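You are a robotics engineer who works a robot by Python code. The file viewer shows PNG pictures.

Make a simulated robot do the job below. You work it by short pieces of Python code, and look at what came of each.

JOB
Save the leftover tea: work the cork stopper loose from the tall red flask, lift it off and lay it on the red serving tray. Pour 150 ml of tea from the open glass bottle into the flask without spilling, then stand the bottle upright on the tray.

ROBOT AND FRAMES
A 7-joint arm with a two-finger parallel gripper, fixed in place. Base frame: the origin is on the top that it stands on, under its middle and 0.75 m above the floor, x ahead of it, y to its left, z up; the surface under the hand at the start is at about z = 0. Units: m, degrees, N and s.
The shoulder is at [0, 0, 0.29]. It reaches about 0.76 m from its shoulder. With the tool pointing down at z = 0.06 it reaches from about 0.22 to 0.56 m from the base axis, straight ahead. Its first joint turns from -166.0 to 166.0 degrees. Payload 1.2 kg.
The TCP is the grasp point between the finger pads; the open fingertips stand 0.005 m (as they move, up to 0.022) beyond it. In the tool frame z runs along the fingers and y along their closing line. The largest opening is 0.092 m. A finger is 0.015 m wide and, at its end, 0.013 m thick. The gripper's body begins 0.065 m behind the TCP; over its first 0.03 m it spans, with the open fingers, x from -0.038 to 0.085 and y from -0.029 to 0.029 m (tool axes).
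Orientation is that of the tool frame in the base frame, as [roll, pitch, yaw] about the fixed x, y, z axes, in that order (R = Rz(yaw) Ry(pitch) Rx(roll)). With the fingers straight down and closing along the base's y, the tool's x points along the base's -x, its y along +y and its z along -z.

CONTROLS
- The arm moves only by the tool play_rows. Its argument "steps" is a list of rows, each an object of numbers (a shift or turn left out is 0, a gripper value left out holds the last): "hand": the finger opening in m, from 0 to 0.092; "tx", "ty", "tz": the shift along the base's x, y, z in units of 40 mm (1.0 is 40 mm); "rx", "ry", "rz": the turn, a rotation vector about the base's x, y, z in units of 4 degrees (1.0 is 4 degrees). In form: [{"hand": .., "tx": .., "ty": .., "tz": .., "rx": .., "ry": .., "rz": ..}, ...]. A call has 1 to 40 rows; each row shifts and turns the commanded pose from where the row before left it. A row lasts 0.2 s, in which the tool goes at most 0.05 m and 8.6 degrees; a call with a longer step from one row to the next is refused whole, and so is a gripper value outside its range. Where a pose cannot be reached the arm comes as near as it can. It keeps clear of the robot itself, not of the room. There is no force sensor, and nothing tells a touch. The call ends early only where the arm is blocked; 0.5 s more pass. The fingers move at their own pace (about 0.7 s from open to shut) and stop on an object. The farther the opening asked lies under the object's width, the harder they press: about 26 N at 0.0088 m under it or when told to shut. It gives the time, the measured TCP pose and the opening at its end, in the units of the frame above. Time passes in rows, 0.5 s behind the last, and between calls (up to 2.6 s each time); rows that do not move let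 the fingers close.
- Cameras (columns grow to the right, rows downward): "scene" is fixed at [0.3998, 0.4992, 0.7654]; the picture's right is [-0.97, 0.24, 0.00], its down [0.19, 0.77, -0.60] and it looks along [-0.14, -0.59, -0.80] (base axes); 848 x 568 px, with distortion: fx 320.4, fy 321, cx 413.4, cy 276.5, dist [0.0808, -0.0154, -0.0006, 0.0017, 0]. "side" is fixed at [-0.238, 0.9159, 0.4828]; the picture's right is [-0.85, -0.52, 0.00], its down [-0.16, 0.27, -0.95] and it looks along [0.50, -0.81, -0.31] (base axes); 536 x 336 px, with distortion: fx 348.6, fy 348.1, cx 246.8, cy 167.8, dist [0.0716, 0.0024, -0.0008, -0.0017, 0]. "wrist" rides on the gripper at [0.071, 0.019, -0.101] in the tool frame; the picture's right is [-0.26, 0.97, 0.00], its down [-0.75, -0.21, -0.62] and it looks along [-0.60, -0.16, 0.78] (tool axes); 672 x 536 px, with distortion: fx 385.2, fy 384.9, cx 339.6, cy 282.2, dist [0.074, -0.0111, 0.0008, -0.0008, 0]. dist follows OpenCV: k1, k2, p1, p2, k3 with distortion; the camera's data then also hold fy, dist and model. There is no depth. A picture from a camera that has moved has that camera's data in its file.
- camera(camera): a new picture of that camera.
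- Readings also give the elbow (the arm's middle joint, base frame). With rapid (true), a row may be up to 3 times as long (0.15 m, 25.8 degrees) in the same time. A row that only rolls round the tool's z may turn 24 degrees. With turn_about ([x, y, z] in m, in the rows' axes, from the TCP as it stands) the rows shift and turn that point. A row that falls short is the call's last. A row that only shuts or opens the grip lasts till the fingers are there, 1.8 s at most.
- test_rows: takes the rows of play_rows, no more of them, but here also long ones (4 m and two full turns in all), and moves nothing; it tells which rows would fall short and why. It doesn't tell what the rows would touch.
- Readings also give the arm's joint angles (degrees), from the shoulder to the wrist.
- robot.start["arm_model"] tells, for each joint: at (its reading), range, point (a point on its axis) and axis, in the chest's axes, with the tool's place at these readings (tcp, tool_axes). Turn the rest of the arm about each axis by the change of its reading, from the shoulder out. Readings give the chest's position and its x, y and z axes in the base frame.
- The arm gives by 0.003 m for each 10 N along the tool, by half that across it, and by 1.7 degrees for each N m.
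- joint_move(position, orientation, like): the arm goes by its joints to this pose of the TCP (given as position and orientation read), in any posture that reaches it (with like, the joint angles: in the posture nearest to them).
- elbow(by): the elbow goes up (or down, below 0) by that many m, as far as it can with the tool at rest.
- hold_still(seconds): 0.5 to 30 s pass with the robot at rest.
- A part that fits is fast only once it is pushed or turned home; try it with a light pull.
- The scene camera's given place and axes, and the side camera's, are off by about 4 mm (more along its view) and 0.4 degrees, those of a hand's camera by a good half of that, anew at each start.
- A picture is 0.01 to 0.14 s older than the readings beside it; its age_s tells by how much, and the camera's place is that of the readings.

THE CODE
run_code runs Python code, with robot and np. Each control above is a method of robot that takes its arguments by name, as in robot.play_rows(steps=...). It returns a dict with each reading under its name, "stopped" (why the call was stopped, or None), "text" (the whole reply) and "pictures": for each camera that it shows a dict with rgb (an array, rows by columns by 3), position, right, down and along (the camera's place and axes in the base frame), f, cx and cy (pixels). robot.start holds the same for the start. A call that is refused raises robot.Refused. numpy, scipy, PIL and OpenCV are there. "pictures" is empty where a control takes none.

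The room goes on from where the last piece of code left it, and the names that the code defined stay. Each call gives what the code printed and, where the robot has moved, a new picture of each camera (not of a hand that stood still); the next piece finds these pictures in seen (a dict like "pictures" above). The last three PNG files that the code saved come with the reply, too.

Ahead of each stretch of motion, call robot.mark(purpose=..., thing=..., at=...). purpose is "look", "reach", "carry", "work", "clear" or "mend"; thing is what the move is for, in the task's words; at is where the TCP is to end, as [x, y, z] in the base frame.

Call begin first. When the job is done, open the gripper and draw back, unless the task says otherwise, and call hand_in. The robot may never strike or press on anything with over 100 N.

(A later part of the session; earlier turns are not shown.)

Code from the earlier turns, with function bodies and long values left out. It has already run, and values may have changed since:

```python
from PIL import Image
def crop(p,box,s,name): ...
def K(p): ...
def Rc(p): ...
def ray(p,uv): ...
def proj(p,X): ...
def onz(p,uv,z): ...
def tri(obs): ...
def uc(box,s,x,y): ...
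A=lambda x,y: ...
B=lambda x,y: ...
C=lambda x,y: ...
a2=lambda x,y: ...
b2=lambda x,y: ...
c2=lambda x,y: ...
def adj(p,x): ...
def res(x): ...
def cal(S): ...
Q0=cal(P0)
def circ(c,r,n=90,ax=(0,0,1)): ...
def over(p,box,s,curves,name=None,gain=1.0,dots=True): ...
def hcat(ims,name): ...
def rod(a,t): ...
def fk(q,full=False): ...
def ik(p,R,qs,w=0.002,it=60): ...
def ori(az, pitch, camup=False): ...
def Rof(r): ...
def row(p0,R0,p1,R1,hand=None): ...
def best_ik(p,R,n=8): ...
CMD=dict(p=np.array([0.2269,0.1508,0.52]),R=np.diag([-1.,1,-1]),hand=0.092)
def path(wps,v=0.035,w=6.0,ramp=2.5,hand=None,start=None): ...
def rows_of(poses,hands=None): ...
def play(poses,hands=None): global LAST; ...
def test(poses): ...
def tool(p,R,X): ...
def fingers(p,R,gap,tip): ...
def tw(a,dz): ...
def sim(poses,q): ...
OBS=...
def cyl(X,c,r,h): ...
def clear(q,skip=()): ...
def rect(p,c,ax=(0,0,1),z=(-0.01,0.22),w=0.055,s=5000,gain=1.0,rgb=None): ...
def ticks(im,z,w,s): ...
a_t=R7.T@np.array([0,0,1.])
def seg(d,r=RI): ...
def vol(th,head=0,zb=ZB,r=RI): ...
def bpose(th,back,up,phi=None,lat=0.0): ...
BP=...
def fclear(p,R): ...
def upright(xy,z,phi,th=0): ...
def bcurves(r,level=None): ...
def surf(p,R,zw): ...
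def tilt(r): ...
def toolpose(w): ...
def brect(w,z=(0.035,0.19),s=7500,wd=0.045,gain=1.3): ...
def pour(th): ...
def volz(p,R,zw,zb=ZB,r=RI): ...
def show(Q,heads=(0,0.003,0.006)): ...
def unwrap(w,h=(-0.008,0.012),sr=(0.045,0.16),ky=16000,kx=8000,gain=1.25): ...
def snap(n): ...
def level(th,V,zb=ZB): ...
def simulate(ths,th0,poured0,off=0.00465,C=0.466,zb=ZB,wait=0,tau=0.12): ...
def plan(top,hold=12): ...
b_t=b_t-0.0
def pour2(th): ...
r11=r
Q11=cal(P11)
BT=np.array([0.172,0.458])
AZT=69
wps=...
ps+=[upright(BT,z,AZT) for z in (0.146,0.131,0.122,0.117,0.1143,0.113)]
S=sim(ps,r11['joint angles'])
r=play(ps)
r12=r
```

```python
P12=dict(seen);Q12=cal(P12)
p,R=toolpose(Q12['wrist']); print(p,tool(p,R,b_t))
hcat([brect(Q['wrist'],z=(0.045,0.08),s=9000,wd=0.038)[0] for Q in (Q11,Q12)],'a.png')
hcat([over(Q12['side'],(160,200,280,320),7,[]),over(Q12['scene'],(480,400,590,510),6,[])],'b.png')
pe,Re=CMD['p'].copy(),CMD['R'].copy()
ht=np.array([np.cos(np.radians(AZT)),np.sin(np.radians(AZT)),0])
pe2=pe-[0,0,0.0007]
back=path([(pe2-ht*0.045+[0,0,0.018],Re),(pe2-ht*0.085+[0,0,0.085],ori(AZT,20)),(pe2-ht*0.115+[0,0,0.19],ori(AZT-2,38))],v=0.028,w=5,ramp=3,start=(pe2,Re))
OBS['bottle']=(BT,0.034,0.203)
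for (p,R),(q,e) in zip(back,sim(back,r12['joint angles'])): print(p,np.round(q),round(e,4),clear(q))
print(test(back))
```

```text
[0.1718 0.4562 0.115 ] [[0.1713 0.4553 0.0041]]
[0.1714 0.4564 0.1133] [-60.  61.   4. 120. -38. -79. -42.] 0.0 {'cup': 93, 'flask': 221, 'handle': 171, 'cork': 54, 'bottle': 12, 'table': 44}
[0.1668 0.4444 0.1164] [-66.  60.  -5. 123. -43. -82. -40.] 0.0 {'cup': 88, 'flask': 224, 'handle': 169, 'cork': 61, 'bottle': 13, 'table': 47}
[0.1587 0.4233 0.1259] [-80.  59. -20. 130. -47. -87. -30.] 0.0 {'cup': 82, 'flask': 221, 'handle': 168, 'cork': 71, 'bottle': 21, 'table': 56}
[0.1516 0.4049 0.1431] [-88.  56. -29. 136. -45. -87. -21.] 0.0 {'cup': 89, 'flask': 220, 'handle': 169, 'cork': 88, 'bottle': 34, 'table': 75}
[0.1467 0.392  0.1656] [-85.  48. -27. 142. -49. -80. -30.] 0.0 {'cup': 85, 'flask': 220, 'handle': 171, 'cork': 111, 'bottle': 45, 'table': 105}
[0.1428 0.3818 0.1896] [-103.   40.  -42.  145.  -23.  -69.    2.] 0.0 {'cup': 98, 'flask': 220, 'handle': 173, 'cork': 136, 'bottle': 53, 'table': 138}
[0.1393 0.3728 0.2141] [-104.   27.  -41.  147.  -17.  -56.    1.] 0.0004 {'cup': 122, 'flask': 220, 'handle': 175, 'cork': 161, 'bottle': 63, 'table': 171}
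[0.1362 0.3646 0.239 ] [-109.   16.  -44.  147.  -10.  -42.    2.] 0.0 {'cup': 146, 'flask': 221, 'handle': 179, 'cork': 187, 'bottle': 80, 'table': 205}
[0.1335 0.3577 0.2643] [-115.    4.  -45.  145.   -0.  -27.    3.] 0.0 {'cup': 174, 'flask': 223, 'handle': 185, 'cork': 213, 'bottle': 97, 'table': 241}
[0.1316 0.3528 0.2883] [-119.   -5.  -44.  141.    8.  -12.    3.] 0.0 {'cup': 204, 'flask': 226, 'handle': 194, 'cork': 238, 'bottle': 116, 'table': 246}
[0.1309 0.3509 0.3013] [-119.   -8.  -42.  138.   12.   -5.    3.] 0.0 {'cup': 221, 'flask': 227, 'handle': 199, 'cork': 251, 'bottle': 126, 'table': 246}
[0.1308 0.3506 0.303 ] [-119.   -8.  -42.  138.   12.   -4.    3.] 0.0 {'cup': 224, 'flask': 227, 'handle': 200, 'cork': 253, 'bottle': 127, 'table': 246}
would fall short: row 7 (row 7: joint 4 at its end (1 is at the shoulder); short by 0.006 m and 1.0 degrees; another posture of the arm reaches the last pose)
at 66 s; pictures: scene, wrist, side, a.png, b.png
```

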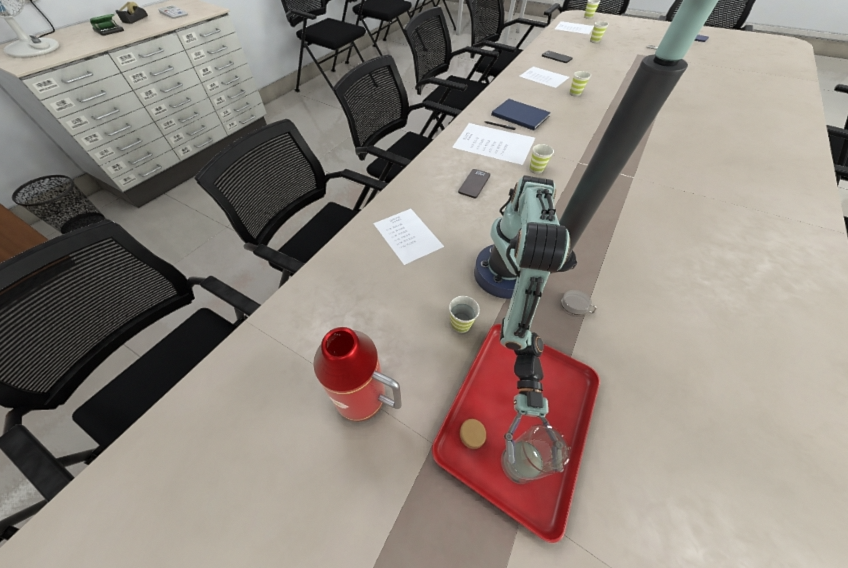

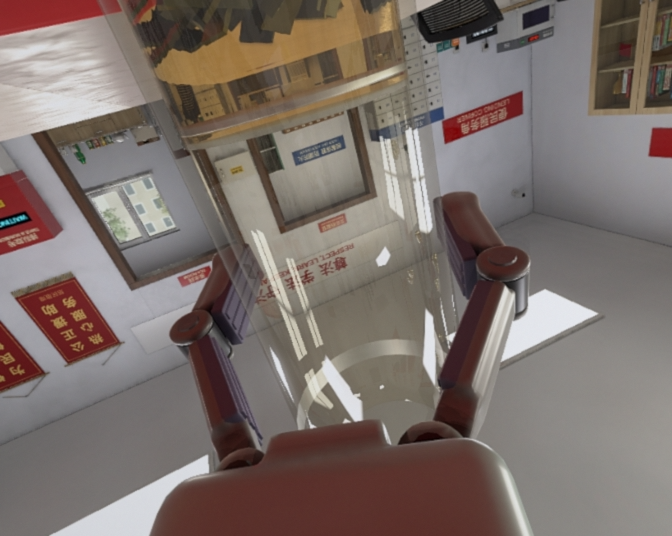

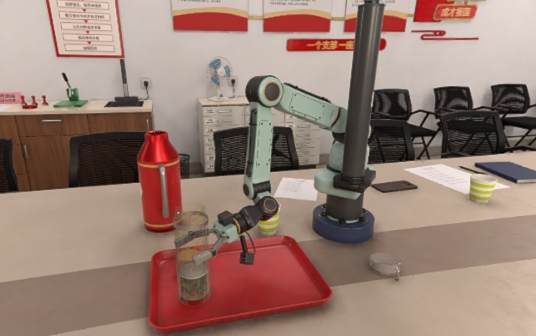

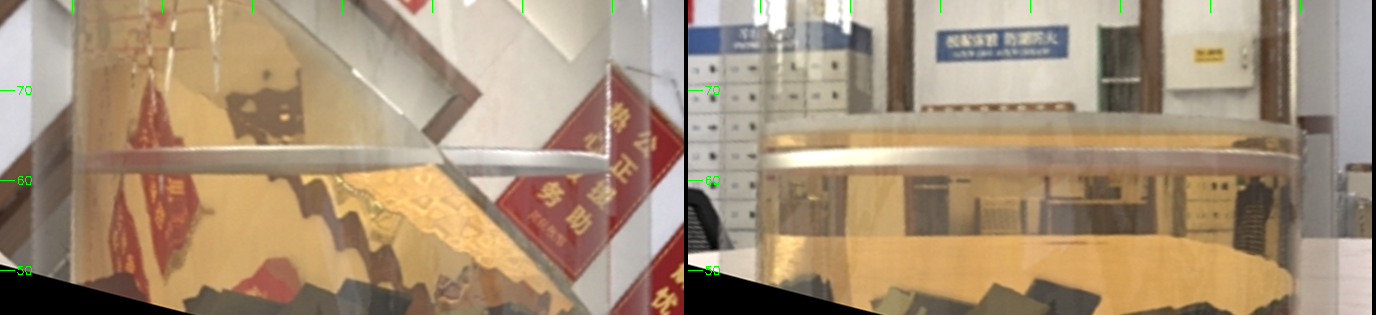

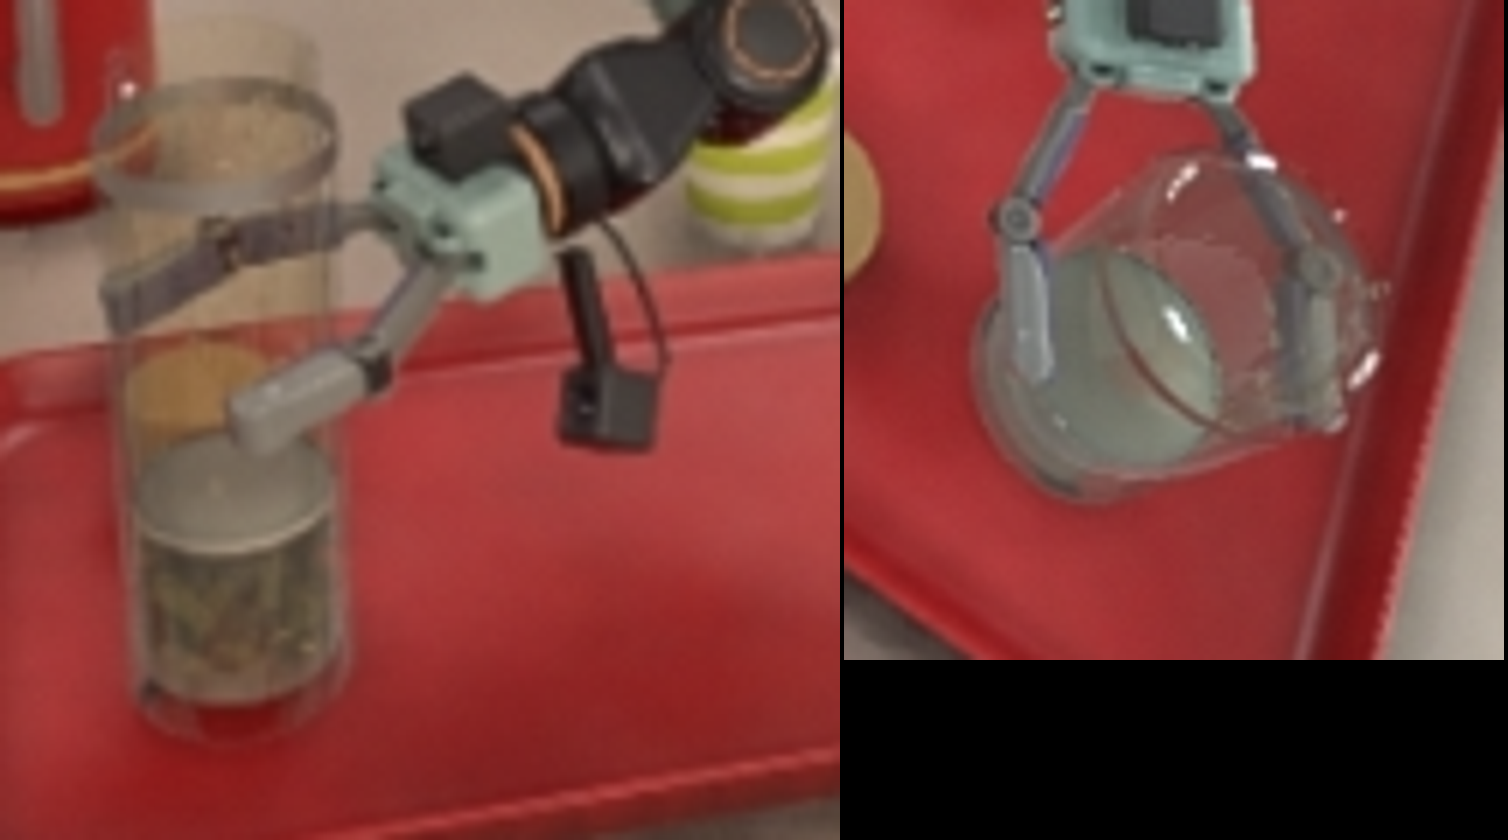

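```python
back=path([(pe2-ht*0.042+[0,0,0.022],ori(AZT,19)),(pe2-ht*0.072+[0,0,0.095],ori(AZT,38)),(pe2-ht*0.09+[0,0,0.19],ori(AZT,56))],v=0.026,w=5,ramp=3,start=(pe2,Re))
for (p,R),(q,e) in zip(back,sim(back,r12['joint angles'])): print(p,np.round(q),round(e,4),clear(q))
allp=[(pe2,Re)]*5+back
t=test(allp);print(t); assert t=='every row is in reach'
robot.mark(purpose='clear',thing='open glass bottle',at=back[-1][0].tolist())
r=play(allp,{1:0.092})
```

```text
[0.1714 0.4565 0.1135] [-59.  61.   5. 120. -37. -78. -42.] 0.0 {'cup': 94, 'flask': 220, 'handle': 171, 'cork': 54, 'bottle': 12, 'table': 44}
[0.1673 0.4457 0.1179] [-55.  59.   9. 124. -35. -77. -43.] 0.0 {'cup': 94, 'flask': 218, 'handle': 169, 'cork': 64, 'bottle': 12, 'table': 53}
[0.1599 0.4266 0.128 ] [-42.  56.  26. 131. -18. -74. -41.] 0.0 {'cup': 102, 'flask': 210, 'handle': 168, 'cork': 73, 'bottle': 19, 'table': 72}
[0.1551 0.414  0.1417] [-31.  56.  47. 135.  19. -68. -20.] 0.0 {'cup': 96, 'flask': 214, 'handle': 168, 'cork': 86, 'bottle': 27, 'table': 96}
[0.1519 0.4056 0.1581] [-28.  50.  54. 137.  32. -58.  -8.] 0.0 {'cup': 102, 'flask': 220, 'handle': 169, 'cork': 103, 'bottle': 33, 'table': 123}
[0.1494 0.3991 0.1768] [-26.  43.  58. 138.  33. -46.  -4.] 0.0 {'cup': 119, 'flask': 220, 'handle': 169, 'cork': 122, 'bottle': 37, 'table': 152}
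[0.1473 0.3936 0.197 ] [-22.  36.  63. 137.  31. -33.  -3.] 0.0 {'cup': 140, 'flask': 220, 'handle': 170, 'cork': 142, 'bottle': 42, 'table': 184}
[0.1452 0.3882 0.2185] [-17.  29.  67. 135.  28. -20.  -3.] 0.0 {'cup': 162, 'flask': 220, 'handle': 174, 'cork': 164, 'bottle': 50, 'table': 209}
[0.1433 0.3832 0.2418] [-12.  22.  72. 131.  24.  -7.  -4.] 0.0 {'cup': 190, 'flask': 220, 'handle': 176, 'cork': 188, 'bottle': 65, 'table': 233}
[0.1416 0.3789 0.2662] [ -6.  17.  76. 127.  20.   6.  -4.] 0.0 {'cup': 220, 'flask': 220, 'handle': 182, 'cork': 213, 'bottle': 84, 'table': 246}
[0.1404 0.3756 0.2891] [ -1.  12.  79. 122.  17.  18.  -4.] 0.0 {'cup': 229, 'flask': 223, 'handle': 190, 'cork': 236, 'bottle': 103, 'table': 246}
[0.1398 0.3742 0.3014] [  1.  11.  80. 119.  16.  24.  -4.] 0.0 {'cup': 229, 'flask': 225, 'handle': 195, 'cork': 249, 'bottle': 114, 'table': 246}
[0.1397 0.374  0.303 ] [  1.  11.  81. 118.  16.  24.  -4.] 0.0 {'cup': 229, 'flask': 226, 'handle': 196, 'cork': 250, 'bottle': 115, 'table': 246}
every row is in reach
rows 18 t 70.2 stopped None pos [0.1391, 0.3734, 0.3017] err mm [-0.6 -0.6 -1.3] deg [-0.12 -0.04 -0.16] gap 0.092 q [2.6, 24.3, 95.2, 117.8, 36.5, 22.3, -10.2]
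at 70 s; pictures: scene, wrist, side
```

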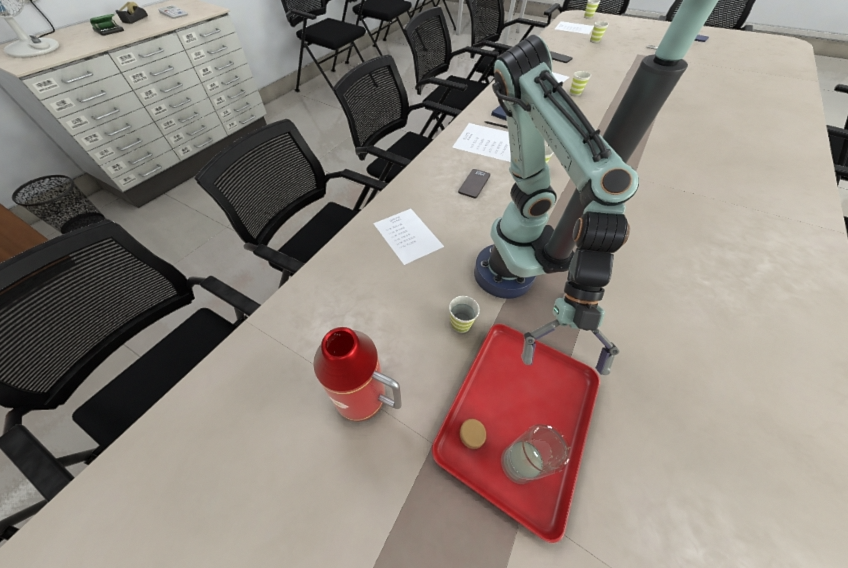

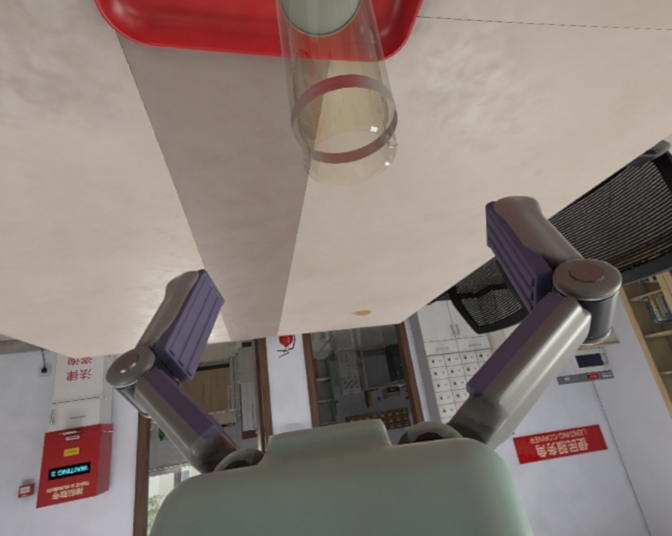

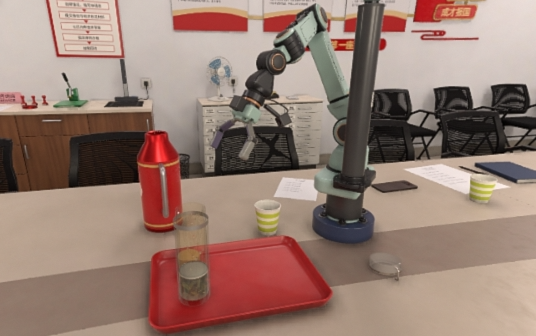

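```python
QE=cal(dict(seen))
Image.fromarray(np.vstack([over(Q['scene'],(270,260,620,550),2.4,[]) for Q in (Q0,QE)])).save('a.png')
Image.fromarray(np.vstack([over(Q['side'],(110,115,420,336),3,[]) for Q in (Q0,QE)])).save('b.png')
o,d=ray(QE['scene'],(398,388)); 
crop(seen['scene'],(365,360,410,420),12,'c.png')
```

```text
at 70 s; pictures: a.png, b.png, c.png
```

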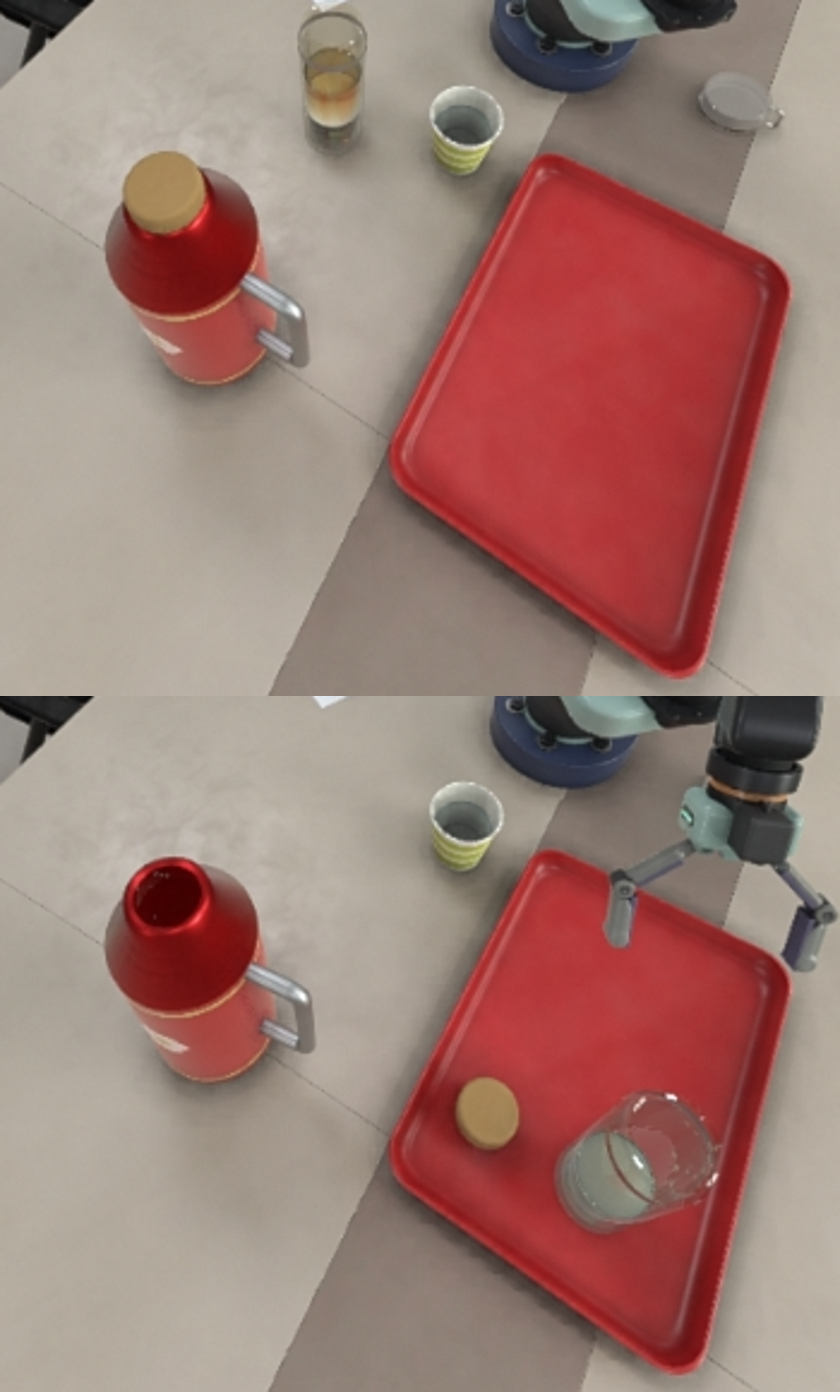

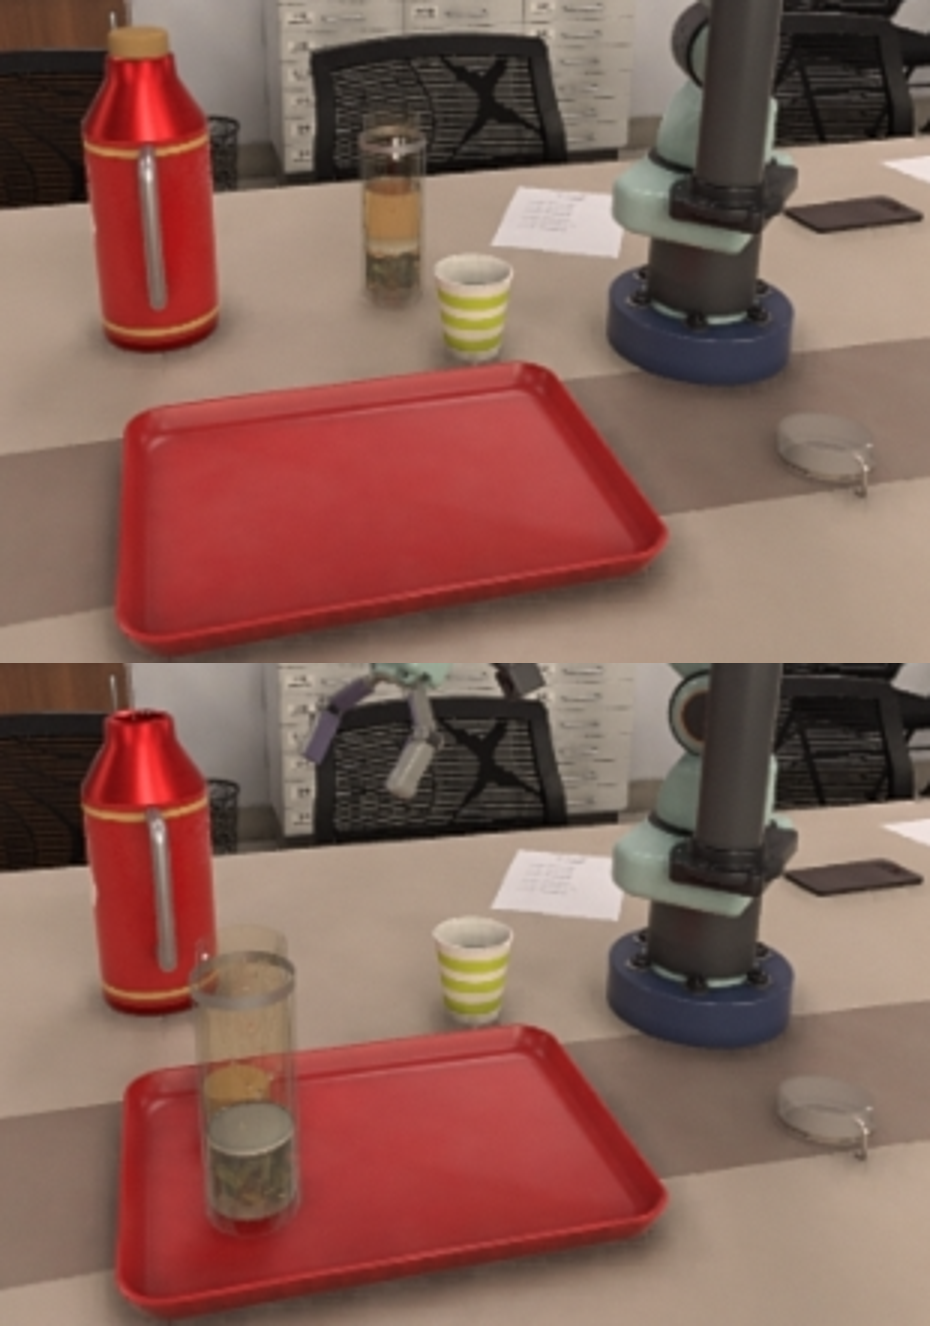

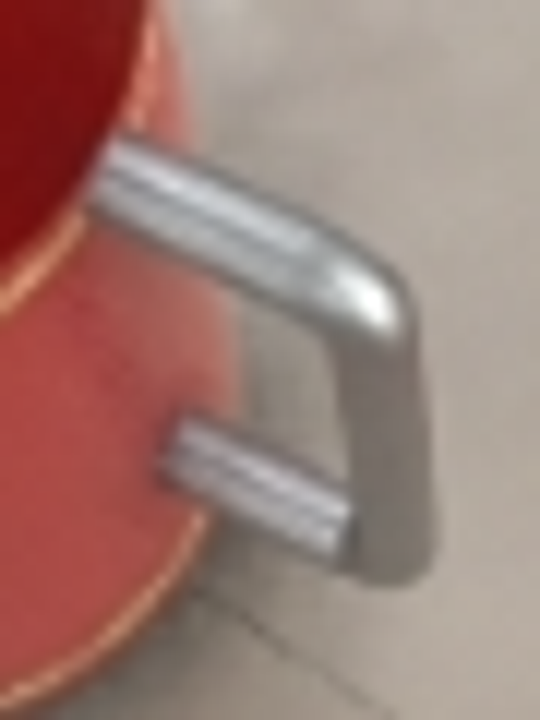

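Request:
hand_in()

```text
Handed in.
```

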